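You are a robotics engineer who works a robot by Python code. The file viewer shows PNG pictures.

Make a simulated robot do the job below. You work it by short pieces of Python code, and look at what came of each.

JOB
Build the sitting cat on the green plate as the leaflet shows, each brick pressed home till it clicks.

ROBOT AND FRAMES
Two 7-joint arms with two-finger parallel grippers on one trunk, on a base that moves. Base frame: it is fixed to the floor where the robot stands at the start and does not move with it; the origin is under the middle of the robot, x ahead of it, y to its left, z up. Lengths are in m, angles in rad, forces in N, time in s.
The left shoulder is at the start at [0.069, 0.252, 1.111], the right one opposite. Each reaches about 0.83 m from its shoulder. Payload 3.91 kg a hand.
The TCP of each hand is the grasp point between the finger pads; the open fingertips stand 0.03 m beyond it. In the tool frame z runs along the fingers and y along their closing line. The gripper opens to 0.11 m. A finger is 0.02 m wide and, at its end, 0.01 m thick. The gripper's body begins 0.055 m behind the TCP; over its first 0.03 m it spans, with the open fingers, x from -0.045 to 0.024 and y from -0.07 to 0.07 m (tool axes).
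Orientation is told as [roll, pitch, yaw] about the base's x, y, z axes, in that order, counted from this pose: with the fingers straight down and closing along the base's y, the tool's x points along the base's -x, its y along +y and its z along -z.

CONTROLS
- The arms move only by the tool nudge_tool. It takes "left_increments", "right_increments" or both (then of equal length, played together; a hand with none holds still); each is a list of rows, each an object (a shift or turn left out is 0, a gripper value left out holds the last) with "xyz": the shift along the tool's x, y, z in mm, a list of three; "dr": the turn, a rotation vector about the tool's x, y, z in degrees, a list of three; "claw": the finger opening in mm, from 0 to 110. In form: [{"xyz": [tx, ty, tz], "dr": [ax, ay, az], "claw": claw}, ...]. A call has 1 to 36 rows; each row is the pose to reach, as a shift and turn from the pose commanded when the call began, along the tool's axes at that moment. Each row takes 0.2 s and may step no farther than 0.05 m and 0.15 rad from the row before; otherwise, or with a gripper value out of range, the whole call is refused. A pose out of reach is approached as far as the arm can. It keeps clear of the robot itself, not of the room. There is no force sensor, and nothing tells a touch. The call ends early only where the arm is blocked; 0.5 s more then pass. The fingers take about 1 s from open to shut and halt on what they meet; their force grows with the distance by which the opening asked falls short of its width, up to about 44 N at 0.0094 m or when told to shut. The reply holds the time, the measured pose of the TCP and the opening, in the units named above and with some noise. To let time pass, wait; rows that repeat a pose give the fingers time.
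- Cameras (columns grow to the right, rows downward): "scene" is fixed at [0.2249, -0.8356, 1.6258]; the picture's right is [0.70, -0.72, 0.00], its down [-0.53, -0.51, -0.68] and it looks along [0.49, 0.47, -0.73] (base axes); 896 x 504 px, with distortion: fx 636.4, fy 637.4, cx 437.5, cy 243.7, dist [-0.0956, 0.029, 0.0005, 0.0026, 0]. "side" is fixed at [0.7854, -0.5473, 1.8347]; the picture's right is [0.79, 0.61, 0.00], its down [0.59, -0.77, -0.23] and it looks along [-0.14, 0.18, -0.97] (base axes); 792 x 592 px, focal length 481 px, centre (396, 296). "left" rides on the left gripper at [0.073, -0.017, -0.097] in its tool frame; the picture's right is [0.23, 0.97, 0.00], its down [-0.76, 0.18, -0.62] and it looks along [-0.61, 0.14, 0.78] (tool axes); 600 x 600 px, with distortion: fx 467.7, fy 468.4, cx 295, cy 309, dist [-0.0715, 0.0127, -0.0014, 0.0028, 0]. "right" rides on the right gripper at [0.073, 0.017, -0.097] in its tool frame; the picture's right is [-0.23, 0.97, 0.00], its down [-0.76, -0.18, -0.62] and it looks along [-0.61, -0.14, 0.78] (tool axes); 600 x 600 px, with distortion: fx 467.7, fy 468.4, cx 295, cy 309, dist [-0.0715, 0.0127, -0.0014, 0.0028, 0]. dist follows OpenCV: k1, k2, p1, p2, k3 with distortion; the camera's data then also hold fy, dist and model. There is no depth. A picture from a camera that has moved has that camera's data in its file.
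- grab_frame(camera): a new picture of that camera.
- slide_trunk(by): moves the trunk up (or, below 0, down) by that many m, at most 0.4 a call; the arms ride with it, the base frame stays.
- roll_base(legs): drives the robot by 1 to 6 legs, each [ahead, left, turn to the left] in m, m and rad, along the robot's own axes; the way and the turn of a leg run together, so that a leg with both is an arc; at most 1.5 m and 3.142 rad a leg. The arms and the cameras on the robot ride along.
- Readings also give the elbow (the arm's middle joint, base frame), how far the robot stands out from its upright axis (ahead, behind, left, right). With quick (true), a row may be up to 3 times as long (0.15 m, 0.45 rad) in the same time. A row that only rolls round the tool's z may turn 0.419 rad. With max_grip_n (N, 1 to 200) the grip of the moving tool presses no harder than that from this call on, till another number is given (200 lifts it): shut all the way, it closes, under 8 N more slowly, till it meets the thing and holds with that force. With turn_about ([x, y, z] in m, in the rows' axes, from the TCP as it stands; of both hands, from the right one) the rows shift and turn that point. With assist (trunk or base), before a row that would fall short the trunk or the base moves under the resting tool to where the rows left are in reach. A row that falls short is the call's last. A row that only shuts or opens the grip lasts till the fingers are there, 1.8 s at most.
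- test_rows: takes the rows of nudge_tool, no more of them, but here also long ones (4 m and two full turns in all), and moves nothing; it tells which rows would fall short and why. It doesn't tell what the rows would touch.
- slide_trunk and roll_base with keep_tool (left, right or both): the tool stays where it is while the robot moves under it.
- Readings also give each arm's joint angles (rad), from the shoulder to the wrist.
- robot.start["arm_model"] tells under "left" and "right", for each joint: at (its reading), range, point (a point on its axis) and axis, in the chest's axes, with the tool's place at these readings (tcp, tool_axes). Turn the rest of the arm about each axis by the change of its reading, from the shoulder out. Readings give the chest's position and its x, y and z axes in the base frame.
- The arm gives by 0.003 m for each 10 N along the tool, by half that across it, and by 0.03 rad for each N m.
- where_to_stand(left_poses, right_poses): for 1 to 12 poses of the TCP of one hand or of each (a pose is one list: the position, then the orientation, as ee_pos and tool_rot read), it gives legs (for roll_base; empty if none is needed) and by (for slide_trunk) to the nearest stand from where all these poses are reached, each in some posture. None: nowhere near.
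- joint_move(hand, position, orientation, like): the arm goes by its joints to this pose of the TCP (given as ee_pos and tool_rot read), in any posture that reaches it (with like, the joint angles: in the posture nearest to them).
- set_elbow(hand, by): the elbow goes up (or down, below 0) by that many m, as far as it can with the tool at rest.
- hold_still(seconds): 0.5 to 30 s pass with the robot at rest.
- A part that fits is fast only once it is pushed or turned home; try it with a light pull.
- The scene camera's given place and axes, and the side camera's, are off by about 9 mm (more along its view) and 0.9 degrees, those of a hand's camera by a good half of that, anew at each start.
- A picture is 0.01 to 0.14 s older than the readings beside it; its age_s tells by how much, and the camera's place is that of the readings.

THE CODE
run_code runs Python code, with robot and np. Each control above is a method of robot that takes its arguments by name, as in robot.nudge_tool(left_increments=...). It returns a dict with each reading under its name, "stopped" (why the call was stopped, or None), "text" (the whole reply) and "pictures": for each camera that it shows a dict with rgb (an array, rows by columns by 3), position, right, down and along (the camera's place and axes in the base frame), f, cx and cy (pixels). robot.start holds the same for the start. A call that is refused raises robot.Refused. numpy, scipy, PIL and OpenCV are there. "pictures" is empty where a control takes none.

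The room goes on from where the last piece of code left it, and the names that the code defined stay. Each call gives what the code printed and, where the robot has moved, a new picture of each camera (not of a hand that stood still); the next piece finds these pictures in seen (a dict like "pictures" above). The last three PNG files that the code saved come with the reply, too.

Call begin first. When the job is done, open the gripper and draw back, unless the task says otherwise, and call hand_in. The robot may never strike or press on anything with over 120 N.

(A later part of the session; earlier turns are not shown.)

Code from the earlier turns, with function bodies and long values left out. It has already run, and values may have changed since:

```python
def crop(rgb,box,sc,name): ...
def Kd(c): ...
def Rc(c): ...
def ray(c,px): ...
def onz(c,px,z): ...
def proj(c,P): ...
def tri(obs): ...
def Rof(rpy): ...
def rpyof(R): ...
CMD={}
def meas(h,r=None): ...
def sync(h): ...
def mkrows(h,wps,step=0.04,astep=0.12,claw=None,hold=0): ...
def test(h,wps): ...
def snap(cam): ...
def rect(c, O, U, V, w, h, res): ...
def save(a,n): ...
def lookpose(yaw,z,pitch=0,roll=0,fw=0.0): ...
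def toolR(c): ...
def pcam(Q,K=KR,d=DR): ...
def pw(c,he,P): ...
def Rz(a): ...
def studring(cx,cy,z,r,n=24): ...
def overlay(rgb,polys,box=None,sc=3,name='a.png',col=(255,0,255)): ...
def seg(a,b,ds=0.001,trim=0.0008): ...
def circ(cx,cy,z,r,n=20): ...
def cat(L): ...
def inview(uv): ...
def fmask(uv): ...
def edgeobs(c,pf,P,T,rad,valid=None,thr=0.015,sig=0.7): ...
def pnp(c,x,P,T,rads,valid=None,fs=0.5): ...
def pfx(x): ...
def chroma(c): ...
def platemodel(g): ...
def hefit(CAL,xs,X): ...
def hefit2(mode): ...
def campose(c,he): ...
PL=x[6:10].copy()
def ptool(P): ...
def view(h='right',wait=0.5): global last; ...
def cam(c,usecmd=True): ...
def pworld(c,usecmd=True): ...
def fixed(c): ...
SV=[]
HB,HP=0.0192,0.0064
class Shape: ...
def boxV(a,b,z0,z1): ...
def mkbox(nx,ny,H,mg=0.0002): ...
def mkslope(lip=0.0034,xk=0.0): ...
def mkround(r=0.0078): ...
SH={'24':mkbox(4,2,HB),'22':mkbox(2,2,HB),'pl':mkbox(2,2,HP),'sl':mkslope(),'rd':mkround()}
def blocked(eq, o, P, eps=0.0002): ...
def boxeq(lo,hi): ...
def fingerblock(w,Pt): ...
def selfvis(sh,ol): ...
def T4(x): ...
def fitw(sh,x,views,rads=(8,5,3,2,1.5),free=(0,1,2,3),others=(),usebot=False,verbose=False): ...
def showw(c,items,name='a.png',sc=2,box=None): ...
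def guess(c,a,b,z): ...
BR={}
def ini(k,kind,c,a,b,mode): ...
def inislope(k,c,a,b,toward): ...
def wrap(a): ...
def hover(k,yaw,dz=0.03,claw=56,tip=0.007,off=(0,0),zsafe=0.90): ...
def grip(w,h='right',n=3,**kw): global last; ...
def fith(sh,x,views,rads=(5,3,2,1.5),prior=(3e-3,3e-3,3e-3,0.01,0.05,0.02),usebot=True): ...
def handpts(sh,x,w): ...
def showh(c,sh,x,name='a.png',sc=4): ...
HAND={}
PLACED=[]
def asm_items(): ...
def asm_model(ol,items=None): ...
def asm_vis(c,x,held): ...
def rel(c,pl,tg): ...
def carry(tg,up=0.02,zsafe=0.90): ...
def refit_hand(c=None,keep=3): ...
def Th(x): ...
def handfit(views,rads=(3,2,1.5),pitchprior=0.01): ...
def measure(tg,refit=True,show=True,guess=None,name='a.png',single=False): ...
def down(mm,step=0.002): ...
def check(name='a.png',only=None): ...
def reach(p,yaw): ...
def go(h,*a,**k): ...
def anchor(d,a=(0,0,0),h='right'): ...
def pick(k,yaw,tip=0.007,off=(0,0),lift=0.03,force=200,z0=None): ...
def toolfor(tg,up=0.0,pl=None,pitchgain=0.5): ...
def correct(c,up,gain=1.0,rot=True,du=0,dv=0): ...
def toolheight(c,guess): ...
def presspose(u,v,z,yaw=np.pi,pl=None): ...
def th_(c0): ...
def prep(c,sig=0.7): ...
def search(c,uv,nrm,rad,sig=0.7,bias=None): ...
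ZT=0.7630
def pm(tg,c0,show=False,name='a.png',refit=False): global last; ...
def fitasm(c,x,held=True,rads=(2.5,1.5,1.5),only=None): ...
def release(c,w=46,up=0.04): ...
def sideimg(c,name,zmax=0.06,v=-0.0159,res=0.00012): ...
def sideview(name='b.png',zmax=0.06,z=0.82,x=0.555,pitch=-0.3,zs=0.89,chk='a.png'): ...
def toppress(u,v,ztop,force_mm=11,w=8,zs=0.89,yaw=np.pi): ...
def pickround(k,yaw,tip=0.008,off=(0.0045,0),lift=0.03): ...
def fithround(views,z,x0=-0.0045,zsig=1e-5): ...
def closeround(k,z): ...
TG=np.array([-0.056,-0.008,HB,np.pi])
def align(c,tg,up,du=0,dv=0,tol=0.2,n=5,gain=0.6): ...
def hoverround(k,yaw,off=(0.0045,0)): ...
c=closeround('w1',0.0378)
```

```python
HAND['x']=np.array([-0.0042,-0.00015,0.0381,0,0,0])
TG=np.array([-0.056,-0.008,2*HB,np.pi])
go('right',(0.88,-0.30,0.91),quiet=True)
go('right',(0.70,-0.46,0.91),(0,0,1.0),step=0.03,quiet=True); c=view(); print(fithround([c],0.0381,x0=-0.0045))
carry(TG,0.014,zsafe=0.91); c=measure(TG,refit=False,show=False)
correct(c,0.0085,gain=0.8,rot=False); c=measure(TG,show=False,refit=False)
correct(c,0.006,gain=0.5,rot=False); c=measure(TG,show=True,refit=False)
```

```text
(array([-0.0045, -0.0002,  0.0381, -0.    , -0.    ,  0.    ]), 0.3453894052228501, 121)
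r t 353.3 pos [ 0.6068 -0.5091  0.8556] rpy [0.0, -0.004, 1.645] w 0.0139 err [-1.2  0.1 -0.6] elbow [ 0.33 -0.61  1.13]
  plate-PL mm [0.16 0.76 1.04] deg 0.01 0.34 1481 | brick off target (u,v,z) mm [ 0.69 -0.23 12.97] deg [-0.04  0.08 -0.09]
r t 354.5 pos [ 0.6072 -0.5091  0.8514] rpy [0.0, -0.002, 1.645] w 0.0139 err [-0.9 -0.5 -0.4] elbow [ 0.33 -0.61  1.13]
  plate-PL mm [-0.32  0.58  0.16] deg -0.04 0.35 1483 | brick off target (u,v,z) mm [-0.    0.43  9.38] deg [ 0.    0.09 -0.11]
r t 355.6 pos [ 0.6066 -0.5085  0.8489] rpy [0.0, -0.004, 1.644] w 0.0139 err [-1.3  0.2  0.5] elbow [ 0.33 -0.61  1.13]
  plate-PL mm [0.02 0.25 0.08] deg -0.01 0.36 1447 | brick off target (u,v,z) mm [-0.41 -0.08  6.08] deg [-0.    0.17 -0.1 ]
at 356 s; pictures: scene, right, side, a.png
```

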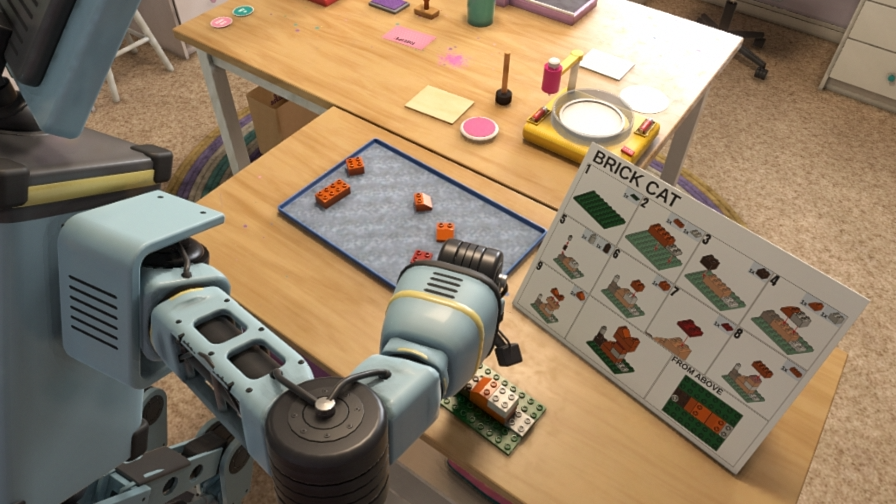

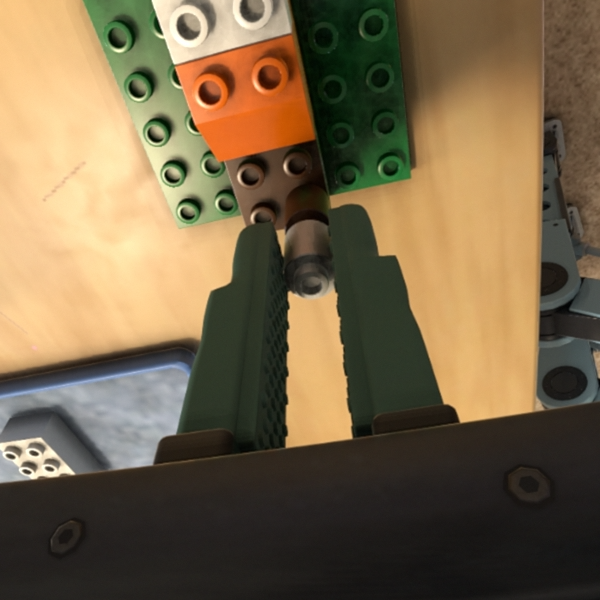

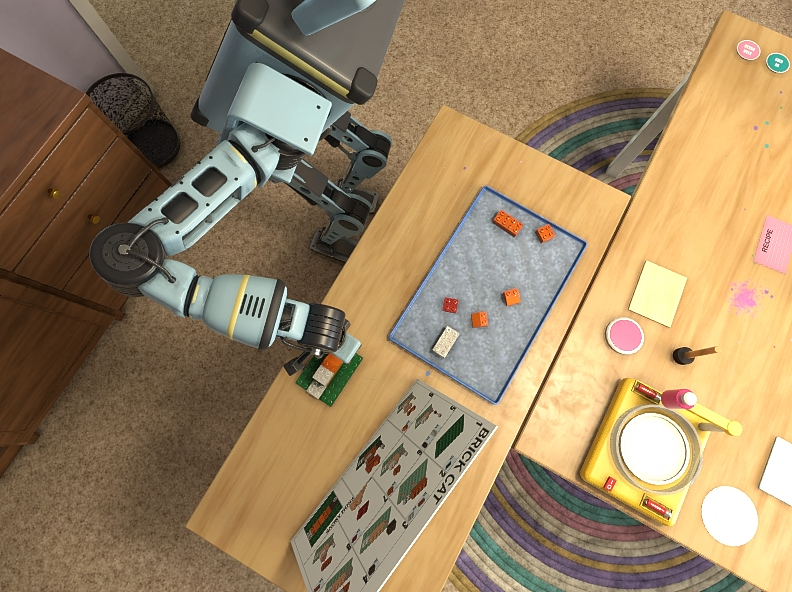

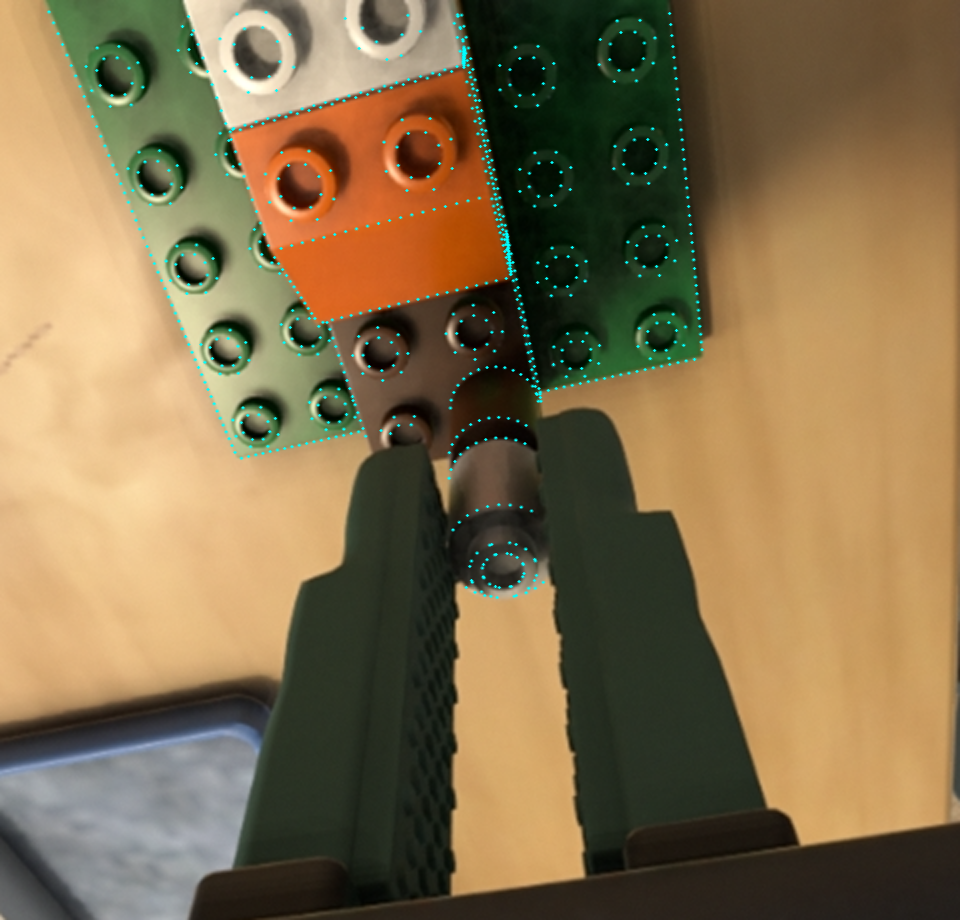

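```python
correct(c,0.003,gain=0.4,rot=False); c=measure(TG,show=False,refit=False)
down(1.5); c=pm(TG,c)
if c['d'][2]<3.2:
    for d in (2.5,2.5,2.5):
        down(d); c=pm(TG,c)
```

```text
r t 356.5 pos [ 0.6074 -0.5084  0.8454] rpy [0.0, -0.002, 1.645] w 0.0139 err [-0.6  0.4  0.1] elbow [ 0.33 -0.61  1.13]
  plate-PL mm [-0.14  0.32 -0.1 ] deg 0.0 0.38 1423 | brick off target (u,v,z) mm [-0.07  0.01  3.17] deg [-0.19  0.02 -0.19]
r t 357.5 pos [ 0.6074 -0.5083  0.8451] rpy [0.0, -0.002, 1.645] w 0.0139 err [-0.6  0.5  1.3] elbow [ 0.33 -0.61  1.13]
  plate-PL mm [-0.12  0.29 -1.28] deg -0.0 0.38 1413 | brick off target (u,v,z) mm [-0.11  0.    2.85] deg [-0.15  0.03 -0.17]
r t 359.2 pos [ 0.6072 -0.509   0.8422] rpy [0.0, -0.002, 1.645] w 0.0139 err [-0.8 -0.2  0.9] elbow [ 0.33 -0.61  1.13]
  plate-PL mm [ 0.03  0.47 -0.78] deg 0.02 0.33 1379 | brick off target (u,v,z) mm [-0.05 -0.04 -0.14] deg [-0.    0.18 -0.13]
r t 360.9 pos [ 0.6072 -0.509   0.8421] rpy [-0.001, -0.002, 1.644] w 0.0139 err [-0.8 -0.2  3.3] elbow [ 0.33 -0.61  1.13]
  plate-PL mm [ 0.04  0.46 -3.08] deg 0.03 0.34 1376 | brick off target (u,v,z) mm [-0.05 -0.02 -0.33] deg [ 0.03  0.18 -0.14]
r t 362.6 pos [ 0.6072 -0.509   0.842 ] rpy [-0.001, -0.002, 1.644] w 0.0139 err [-0.8 -0.2  5.7] elbow [ 0.33 -0.61  1.13]
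  plate-PL mm [ 0.06  0.45 -5.55] deg 0.02 0.34 1364 | brick off target (u,v,z) mm [-0.06 -0.03 -0.37] deg [ 0.07  0.17 -0.14]
at 364 s; pictures: scene, right, side
```

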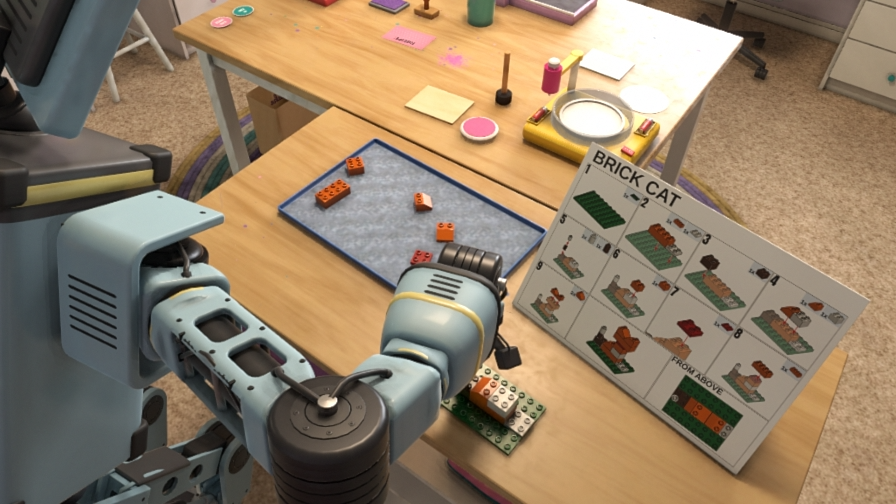

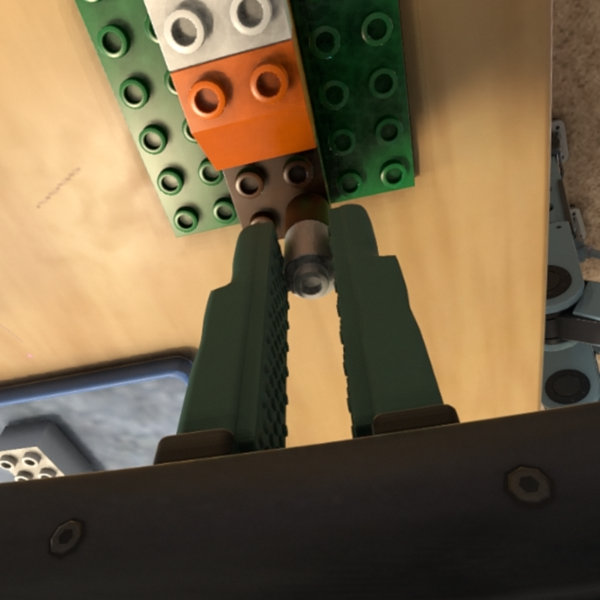

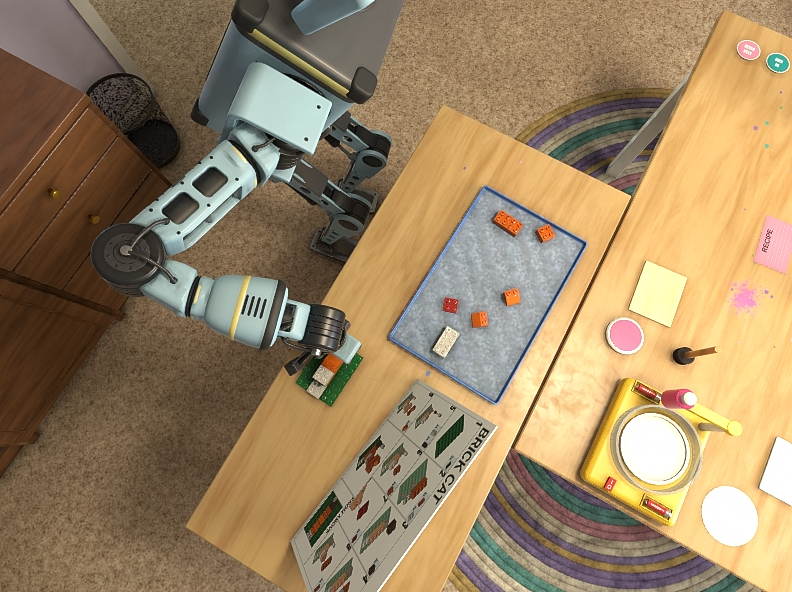

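```python
release(c,w=30,up=0.03); PLACED.append(('w1','rd',TG.copy()))
c=check('b.png',only=['br1','w1']); PL[[0,1,3]]=c['pl'][[0,1,3]]
c=toppress(-0.056,-0.008,3*HB,force_mm=6,w=0,zs=0.87)
print(reach(BR['o22'][1],1.06))
c=hover('o22',1.06,claw=44,dz=0.022,tip=0.009,zsafe=0.91)
print('rim',onz(fixed(SV[2]),[(440,290),(425,345)],ZT))
```

```text
r t 364.5 pos [ 0.6072 -0.509   0.8421] rpy [0.0, -0.002, 1.644] w 0.0139 err [-0.8 -0.2  0.6] elbow [ 0.33 -0.61  1.13]
grip 0.0304 None
r t 366.8 pos [ 0.6084 -0.5088  0.8722] rpy [-0.001, -0.002, 1.644] w 0.0304 err [0.4 0.  0.7] elbow [ 0.32 -0.61  1.13]
  plate-PL mm [-0.06  0.72 -0.01] deg -0.01 0.28 732
   br1 dz only 0.68 0.11 34 | free [0.16 0.02 1.06] 0.0 0.12
   w1 dz only 0.15 0.24 127 | free [0.05 0.05 0.2 ] 0.0 0.21
  tip in plate frame mm [-55.78  -7.7   66.72] plate-PL [-0.29  0.3   0.38] 0.33 1486
  tip in plate frame mm [-55.68  -7.58  61.97] plate-PL [-0.67  0.5   0.51] 0.36 1488
r t 370.8 pos [ 0.6083 -0.5047  0.858 ] rpy [-0.002, 0.001, 1.644] w 0.0 err [ 0.7 -0.5  3.4] elbow [ 0.33 -0.61  1.13]
  tip in plate frame mm [-55.7   -7.74  61.82] plate-PL [-0.21  0.49 -2.94] 0.32 1459
r t 372.1 pos [ 0.6082 -0.5045  0.8578] rpy [-0.004, 0.001, 1.644] w 0.0 err [ 0.6 -0.3  5.6] elbow [ 0.33 -0.61  1.14]
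  tip in plate frame mm [-55.75  -7.63  61.68] plate-PL [-0.51  0.38 -5.2 ] 0.34 1433
every row is in reach
r t 379.4 pos [ 0.8226 -0.0037  0.8245] rpy [-0.001, -0.001, 1.064] w 0.0436 err [-0.5  1.7  0.5] elbow [ 0.66 -0.27  1.  ]
o22 fit [ 0.8227 -0.007   0.763  -0.5065] 0.2 312 free z [ 0.8226 -0.0071  0.7632 -0.5066] 0.2
rim [[0.8302 0.0238 0.763 ]
 [0.8748 0.0303 0.763 ]]
at 380 s; pictures: scene, right, side, b.png, a.png
```

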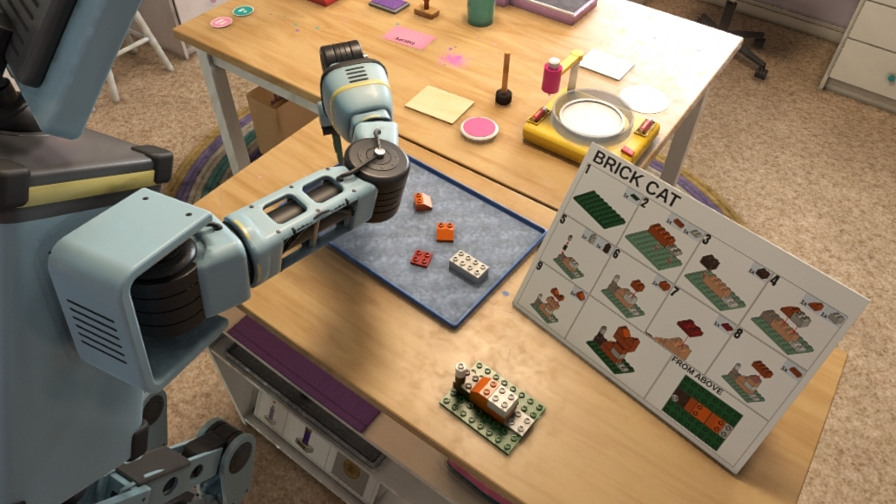

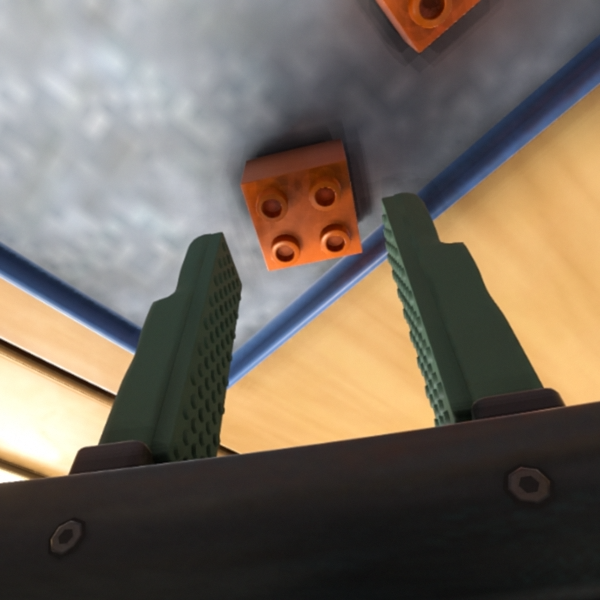

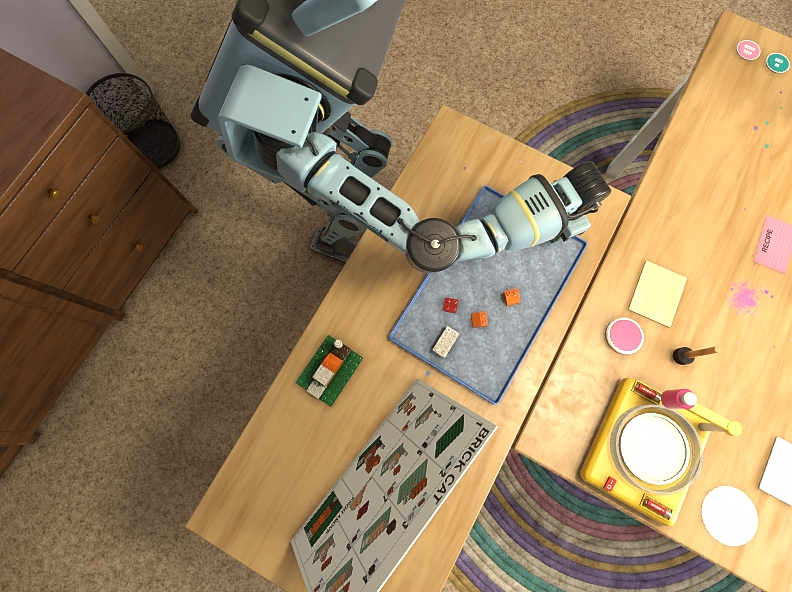

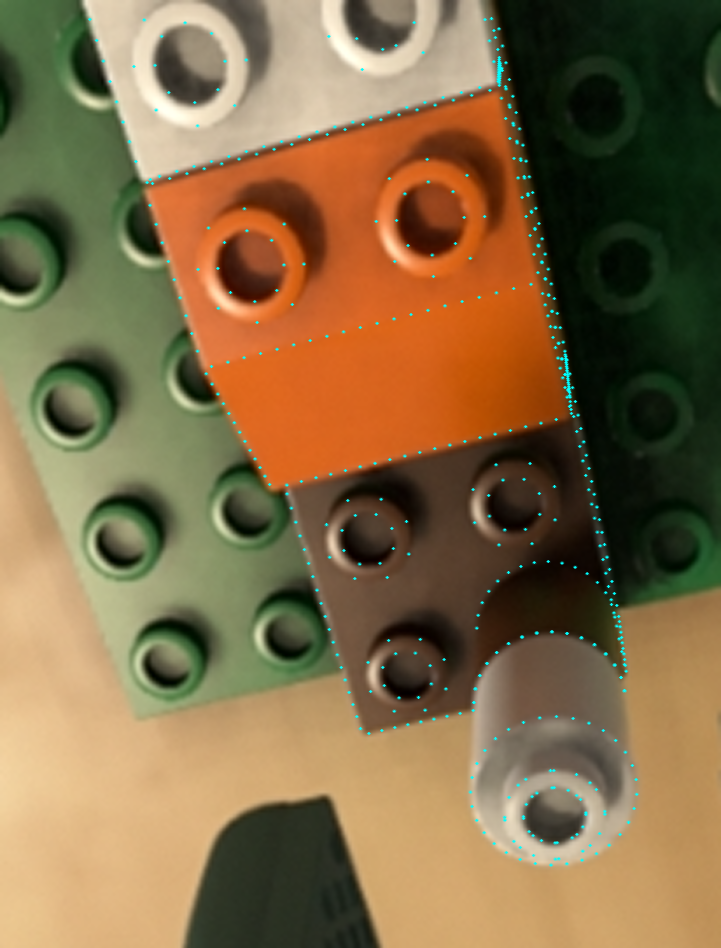

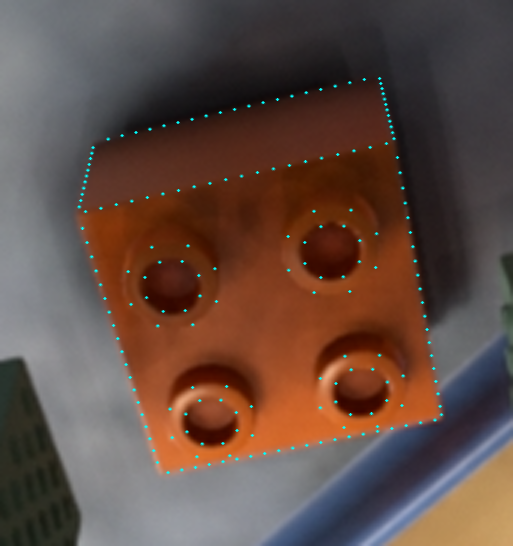

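```python
A,Bq=onz(fixed(c),[(470,147),(335,268)],ZT); print(A,Bq)
n=np.cross(Bq-A,[0,0,1]); n/=np.linalg.norm(n); x=BR['o22'][1]; n*=np.sign((x[:3]-A)@n)
R=Rof((0,0,1.064))
for off in (0,0.002,0.003,0.004):
    print(off,min(((x[:3]+R@[off+sx*0.01,sy*0.030,0])-A)@n for sx in(-1,1) for sy in(-1,1)))
off=next(o for o in (0,0.001,0.002,0.003,0.004,0.005) if min(((x[:3]+R@[o+sx*0.01,sy*0.030,0])-A)@n for sx in(-1,1) for sy in(-1,1))>0.003)
grip(40); print(off)
c=pick('o22',1.064,tip=0.008,off=(off,0))
```

```text
[0.7717 0.0171 0.763 ] [0.834  0.0241 0.763 ]
0 0.004094524362432607
0.002 0.005724342657158556
0.003 0.006539251804521534
0.004 0.007354160951884507
grip 0.0399 None
0
r t 381.6 pos [ 0.8219 -0.0062  0.8028] rpy [-0.001, 0.002, 1.062] w 0.0399 err [-0.8  0.8  1.8] elbow [ 0.66 -0.27  0.99]
grip 0.03 None
r t 383.9 pos [ 0.8225 -0.0069  0.8315] rpy [-0.002, -0.001, 1.063] w 0.03 err [-0.2  0.1  0.5] elbow [ 0.66 -0.27  1.  ]
in hand (loose) mm [-0.4395 -0.2559 38.8647] deg [-0.0642 -0.2161  0.0991] 0.17 283
in hand mm [-0.4467 -0.261  38.8775] deg [-0.0008 -0.2158  0.0036] 0.17 281
at 384 s; pictures: scene, right, side, a.png
```

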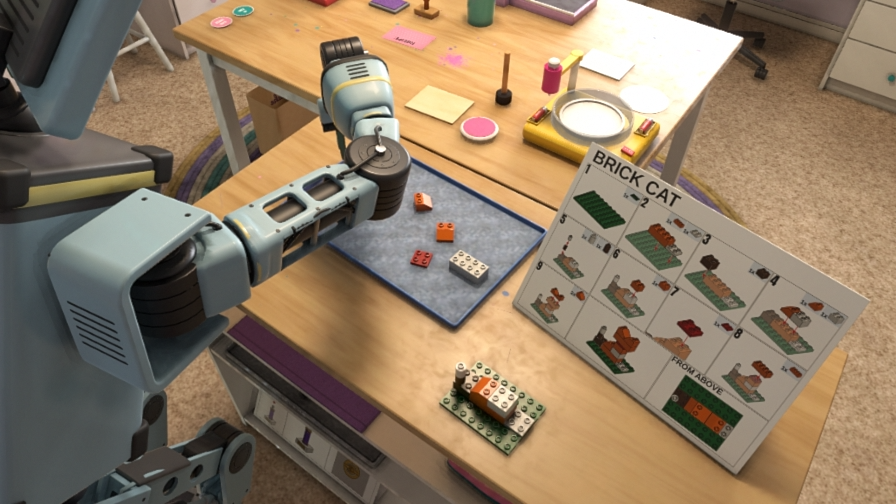

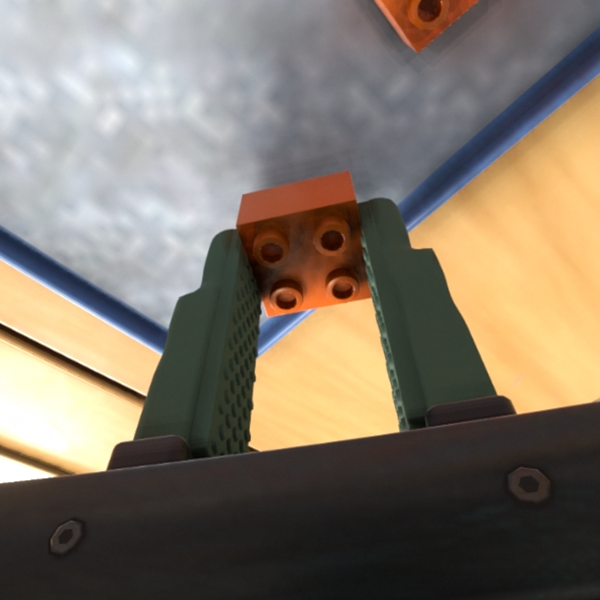

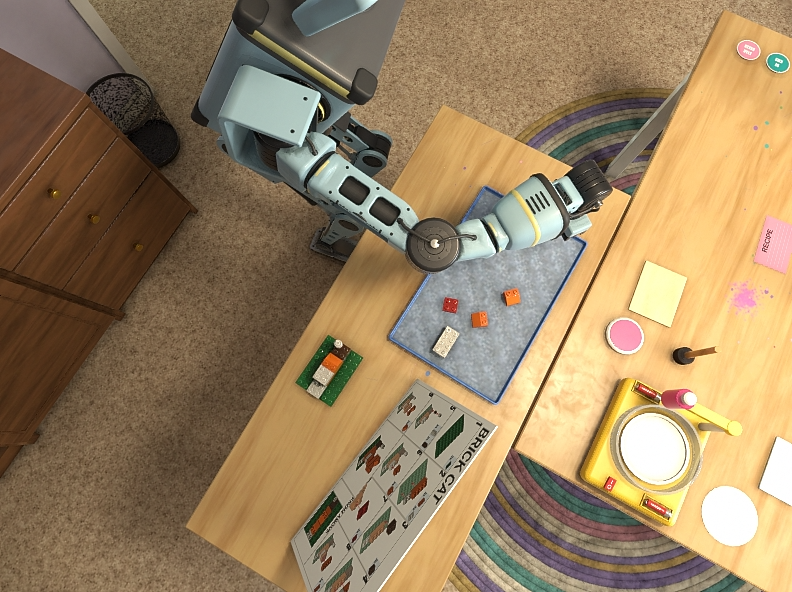

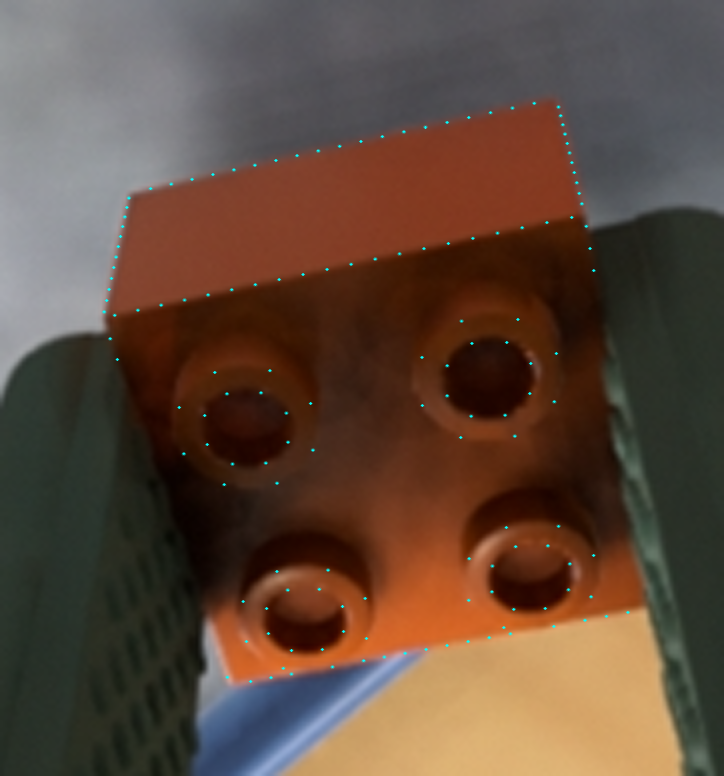

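```python
TG=np.array([0.016,0,2*HB,np.pi])
carry(TG,0.014,zsafe=0.92); c=measure(TG,show=False)
correct(c,0.0085,gain=0.8,du=-0.25); c=measure(TG,show=False,refit=False)
correct(c,0.006,gain=0.5,rot=False,du=-0.25); c=measure(TG,refit=False)
```

```text
r t 391.4 pos [ 0.621  -0.5765  0.8569] rpy [0.002, 0.003, 1.649] w 0.03 err [ 0.  -0.6 -0.1] elbow [ 0.32 -0.61  1.1 ]
  hand mm [-0.34 -0.2  38.66] deg [-0.   -0.22  0.  ] 0.21 555
  plate-PL mm [-0.24  0.21  1.08] deg 0.02 0.29 1602 | brick off target (u,v,z) mm [ 0.4   0.1  13.14] deg [-0.08  0.02  0.08]
r t 392.5 pos [ 0.6199 -0.5751  0.8527] rpy [0.002, 0.003, 1.649] w 0.03 err [-1.   0.3  0.3] elbow [ 0.32 -0.61  1.1 ]
  plate-PL mm [-0.37  0.68  0.24] deg -0.05 0.29 1629 | brick off target (u,v,z) mm [0.31 0.11 9.34] deg [-0.07  0.08  0.09]
r t 393.7 pos [ 0.6209 -0.576   0.8489] rpy [0.002, 0.003, 1.649] w 0.03 err [ 0.1 -0.9 -0.1] elbow [ 0.32 -0.62  1.1 ]
  plate-PL mm [-0.31  0.94  0.67] deg 0.0 0.3 1662 | brick off target (u,v,z) mm [ 0.27 -0.02  5.57] deg [-0.05  0.1   0.07]
at 394 s; pictures: scene, right, side, a.png
```

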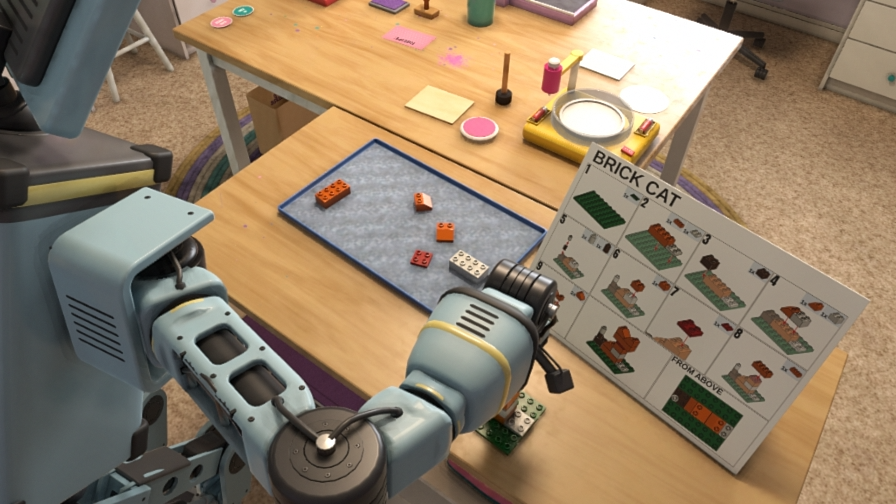

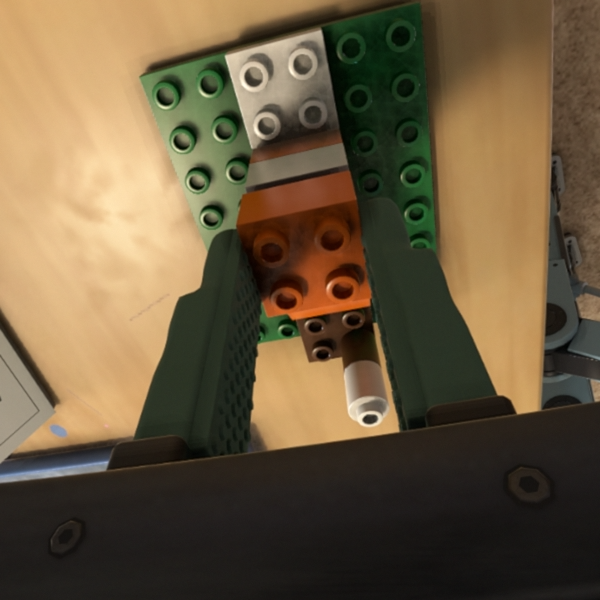

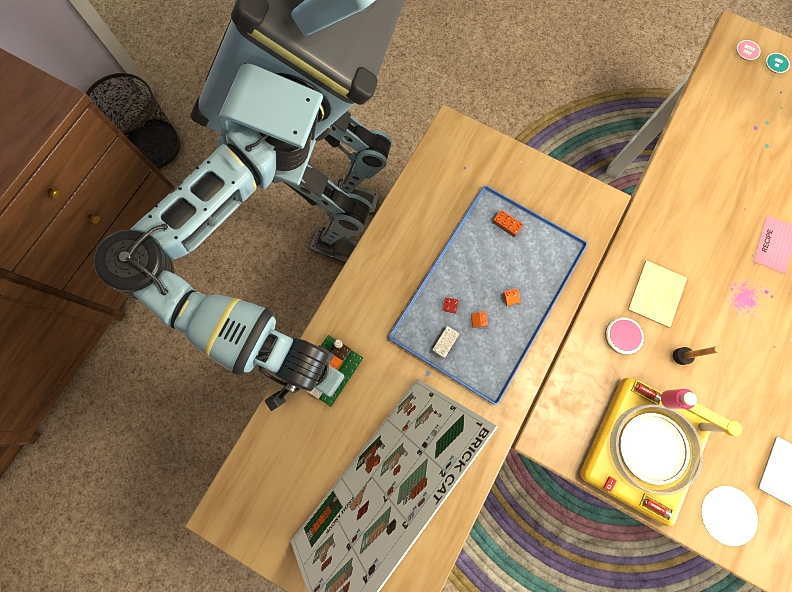

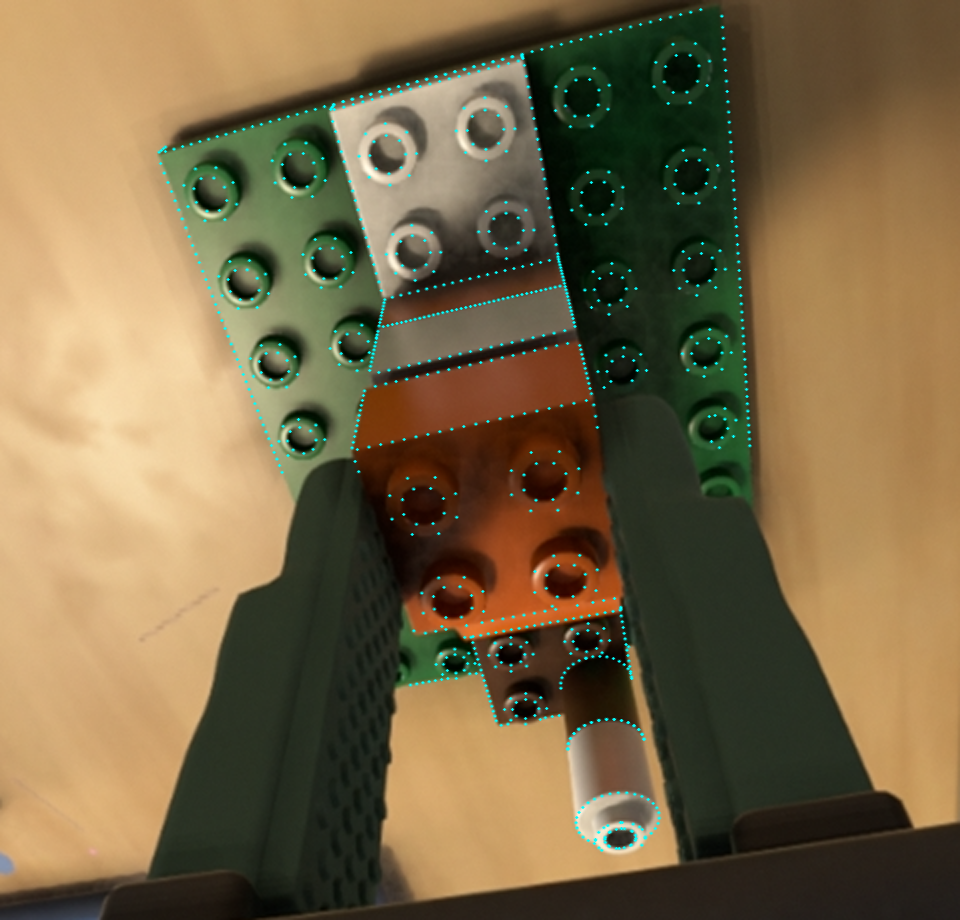

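```python
def seat(c,tg,du=-0.25,steps=(3,3,3,3),zmax=3.9):
    correct(c,0.0025,gain=0.7,rot=False,du=du); c=measure(tg,show=False,refit=False)
    if c['d'][2]<zmax and np.abs(c['d'][:2]).max()<0.75:
        for d in steps:
            down(d); c=pm(tg,c)
    else: print('NOT ENTERED')
    return c
c=seat(c,TG)
```

```text
r t 394.7 pos [ 0.6213 -0.5752  0.8464] rpy [0.0, 0.003, 1.649] w 0.03 err [ 0.5 -0.5  0.4] elbow [ 0.32 -0.61  1.09]
  plate-PL mm [-0.48  0.53  0.28] deg 0.01 0.32 1637 | brick off target (u,v,z) mm [-0.43  0.12  2.89] deg [-0.16  0.01 -0.05]
r t 395.9 pos [ 0.6213 -0.5752  0.846 ] rpy [0.0, 0.005, 1.649] w 0.03 err [ 0.5 -0.5  3. ] elbow [ 0.32 -0.61  1.09]
  plate-PL mm [-0.45  0.47 -2.3 ] deg 0.01 0.32 1620 | brick off target (u,v,z) mm [-0.44  0.13  2.47] deg [-0.1  -0.06 -0.06]
r t 397.7 pos [ 0.6196 -0.5761  0.8442] rpy [0.0, 0.005, 1.649] w 0.03 err [-1.2 -1.4  4.2] elbow [ 0.32 -0.61  1.1 ]
  plate-PL mm [-0.35  0.47 -2.74] deg 0.12 0.34 1562 | brick off target (u,v,z) mm [-0.44  0.08 -0.09] deg [ 0.02 -0.08 -0.09]
r t 399.4 pos [ 0.6196 -0.576   0.8438] rpy [0.0, 0.005, 1.649] w 0.03 err [-1.2 -1.3  6.8] elbow [ 0.32 -0.61  1.1 ]
  plate-PL mm [-0.32  0.47 -5.29] deg 0.12 0.33 1563 | brick off target (u,v,z) mm [-0.44  0.07 -0.53] deg [ 0.04 -0.09 -0.09]
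r t 401.1 pos [ 0.6196 -0.576   0.8438] rpy [-0.002, 0.005, 1.648] w 0.03 err [-1.2 -1.3  9.8] elbow [ 0.32 -0.61  1.1 ]
  plate-PL mm [-0.3   0.46 -8.27] deg 0.12 0.32 1558 | brick off target (u,v,z) mm [-0.44  0.07 -0.56] deg [ 0.06 -0.1  -0.08]
at 402 s; pictures: scene, right, side
```

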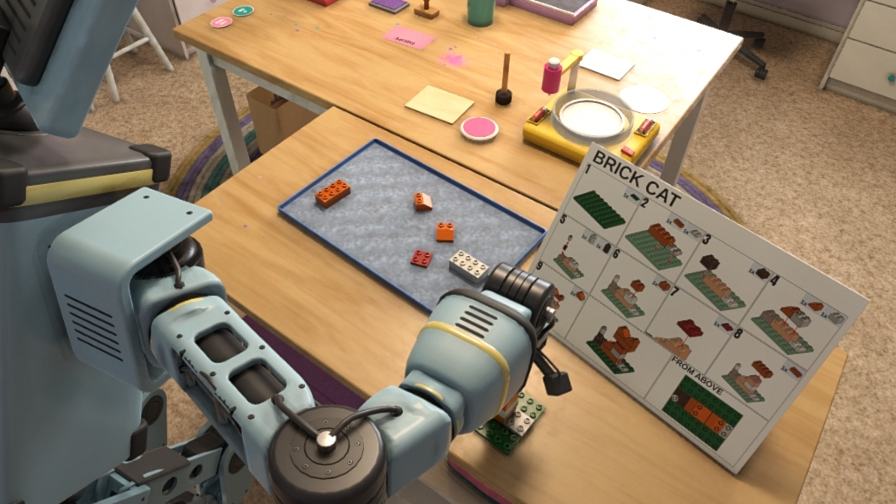

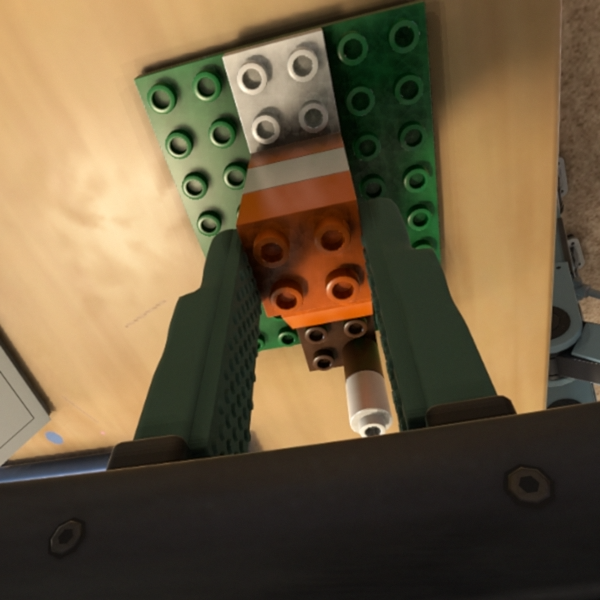

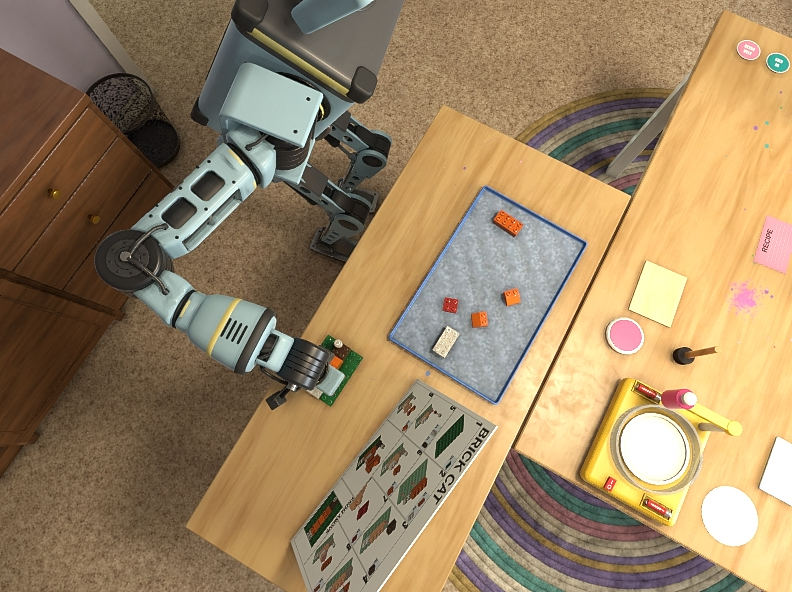

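```python
release(c,up=0.03); PLACED.append(('o22','22',TG.copy()))
c=check(None,only=['o22']); PL[[0,1,3]]=c['pl'][[0,1,3]]
c=toppress(0.016,0,3*HB,force_mm=11,w=8,zs=0.87)
c=hover('red',0.454,claw=46,dz=0.015,tip=0.0015,zsafe=0.92)
```

```text
r t 403.2 pos [ 0.6196 -0.576   0.8438] rpy [0.0, 0.005, 1.648] w 0.03 err [-1.2 -1.3  1.9] elbow [ 0.32 -0.62  1.1 ]
grip 0.0462 None
r t 405.5 pos [ 0.6215 -0.5731  0.8716] rpy [0.0, 0.005, 1.648] w 0.0462 err [ 0.7  1.6 -0.3] elbow [ 0.32 -0.62  1.09]
  plate-PL mm [-0.53 -0.1   0.06] deg 0.05 0.24 1043
   o22 dz only 0.69 0.28 312 | free [-0.3   0.09  0.1 ] -0.06 0.2
  tip in plate frame mm [16.75 -0.05 66.97] plate-PL [0.02 0.56 0.13] 0.28 1579
  tip in plate frame mm [15.75 -0.19 61.77] plate-PL [0.21 0.14 0.47] 0.27 1550
r t 410.1 pos [ 0.6193 -0.5751  0.8575] rpy [0.0, 0.003, 1.648] w 0.0086 err [-1.4 -0.   6.1] elbow [ 0.32 -0.62  1.1 ]
  tip in plate frame mm [15.78 -0.17 61.75] plate-PL [ 0.19  0.22 -6.12] 0.27 1536
r t 411.5 pos [ 0.6193 -0.5751  0.8574] rpy [-0.002, 0.005, 1.648] w 0.0086 err [-1.4 -0.  10.4] elbow [ 0.32 -0.62  1.1 ]
  tip in plate frame mm [15.77 -0.17 61.69] plate-PL [  0.24   0.19 -10.45] 0.27 1547
r t 418.4 pos [ 0.7464 -0.2778  0.8105] rpy [0.001, 0.004, 0.455] w 0.0453 err [0.7 0.2 1. ] elbow [ 0.56 -0.52  1.01]
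red fit [ 0.7458 -0.2785  0.763   0.456 ] 0.32 179 free z [ 0.7462 -0.2783  0.7622  0.4539] 0.31
at 419 s; pictures: scene, right, side, a.png
```

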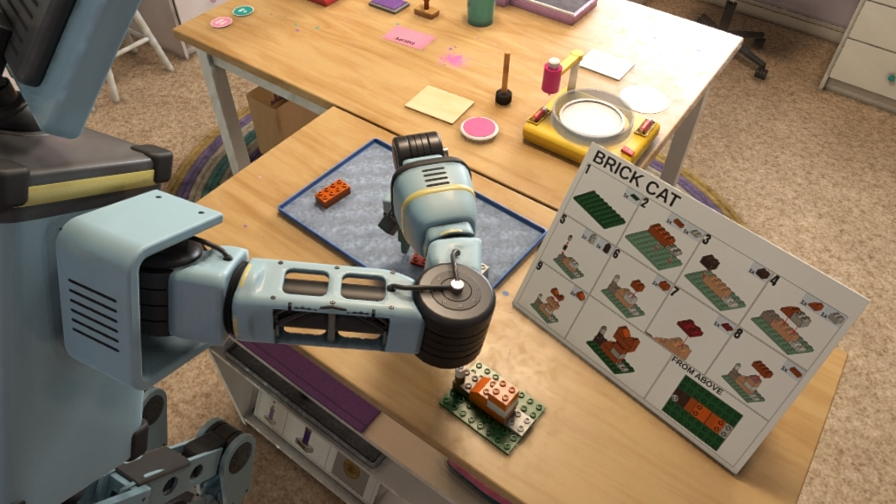

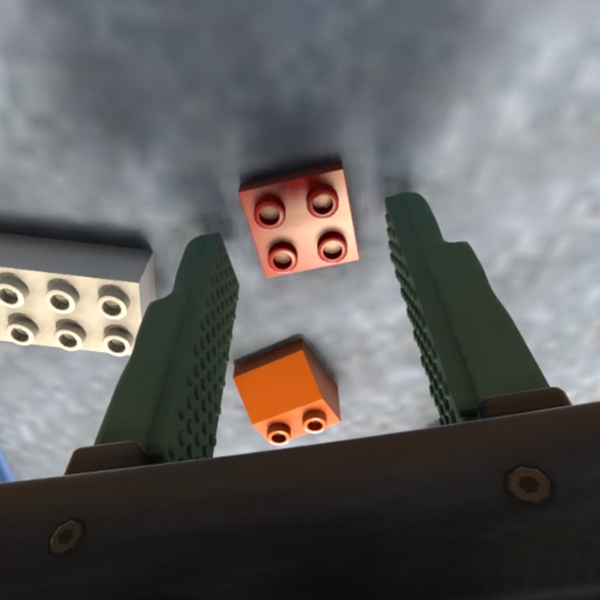

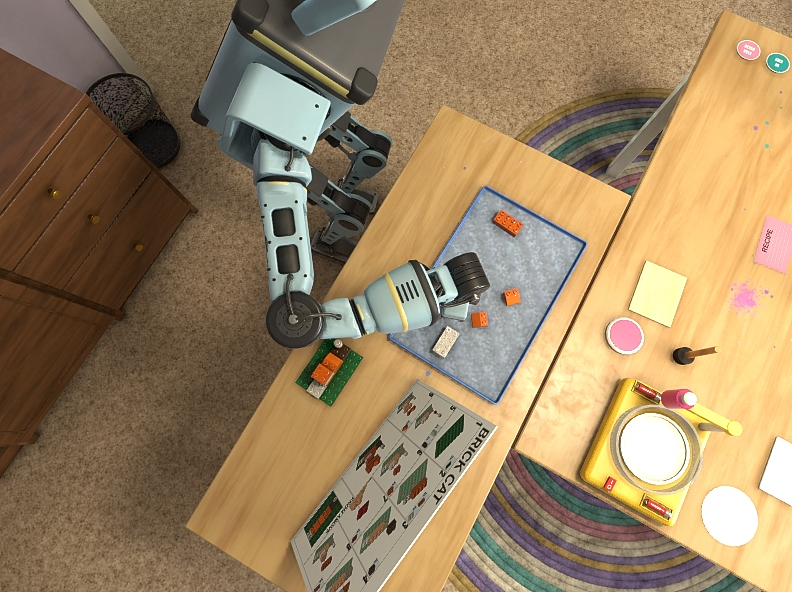

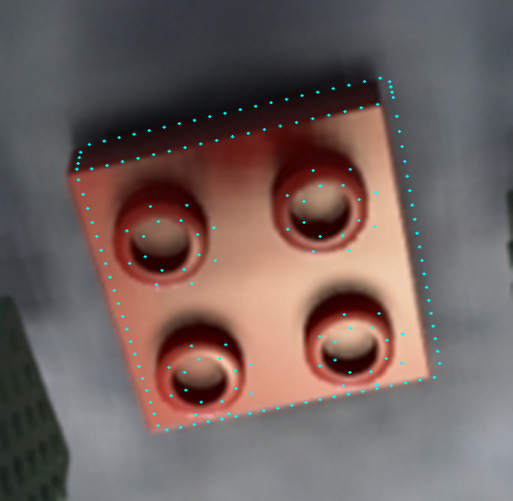

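```python
def fitbest(k,c):
    kind,x=BR[k]; best=None
    for dx in (-0.0012,0,0.0012):
        for dy in (-0.0012,0,0.0012):
            r_=fitw(SH[kind],np.r_[x[0]+dx,x[1]+dy,ZT,x[3]],[c],rads=(3,2,1.5),free=(0,1,3))
            if best is None or r_[2]/(r_[1]+0.3)>best[2]/(best[1]+0.3): best=r_
    print(best,fitw(SH[kind],best[0],[c],rads=(2,1.5))); BR[k][1]=best[0]; showw(c,[(SH[kind],best[0])],'b.png',3)
fitbest('red',c)
c=pick('red',BR['red'][1][3],tip=0.0018)
```

```text
(array([ 0.7463, -0.2795,  0.763 ,  0.4554]), 0.3826174210659211, 275) (array([ 0.7468, -0.2794,  0.7621,  0.4534]), 0.27946154647615623, 271)
r t 419.8 pos [ 0.7462 -0.2796  0.795 ] rpy [0.001, 0.004, 0.455] w 0.0453 err [-0.1 -0.1  0.2] elbow [ 0.56 -0.52  1.  ]
grip 0.0305 None
r t 422.3 pos [ 0.7448 -0.2797  0.8265] rpy [0.002, 0.001, 0.456] w 0.0305 err [-1.5 -0.2  1.7] elbow [ 0.56 -0.53  1.02]
in hand (loose) mm [-1.0108 -0.222  32.0773] deg [-0.0914 -0.1917 -0.2161] 0.26 241
in hand mm [-0.9938 -0.181  32.037 ] deg [ 0.0002 -0.2507 -0.0031] 0.28 245
at 423 s; pictures: scene, right, side, b.png, a.png
```

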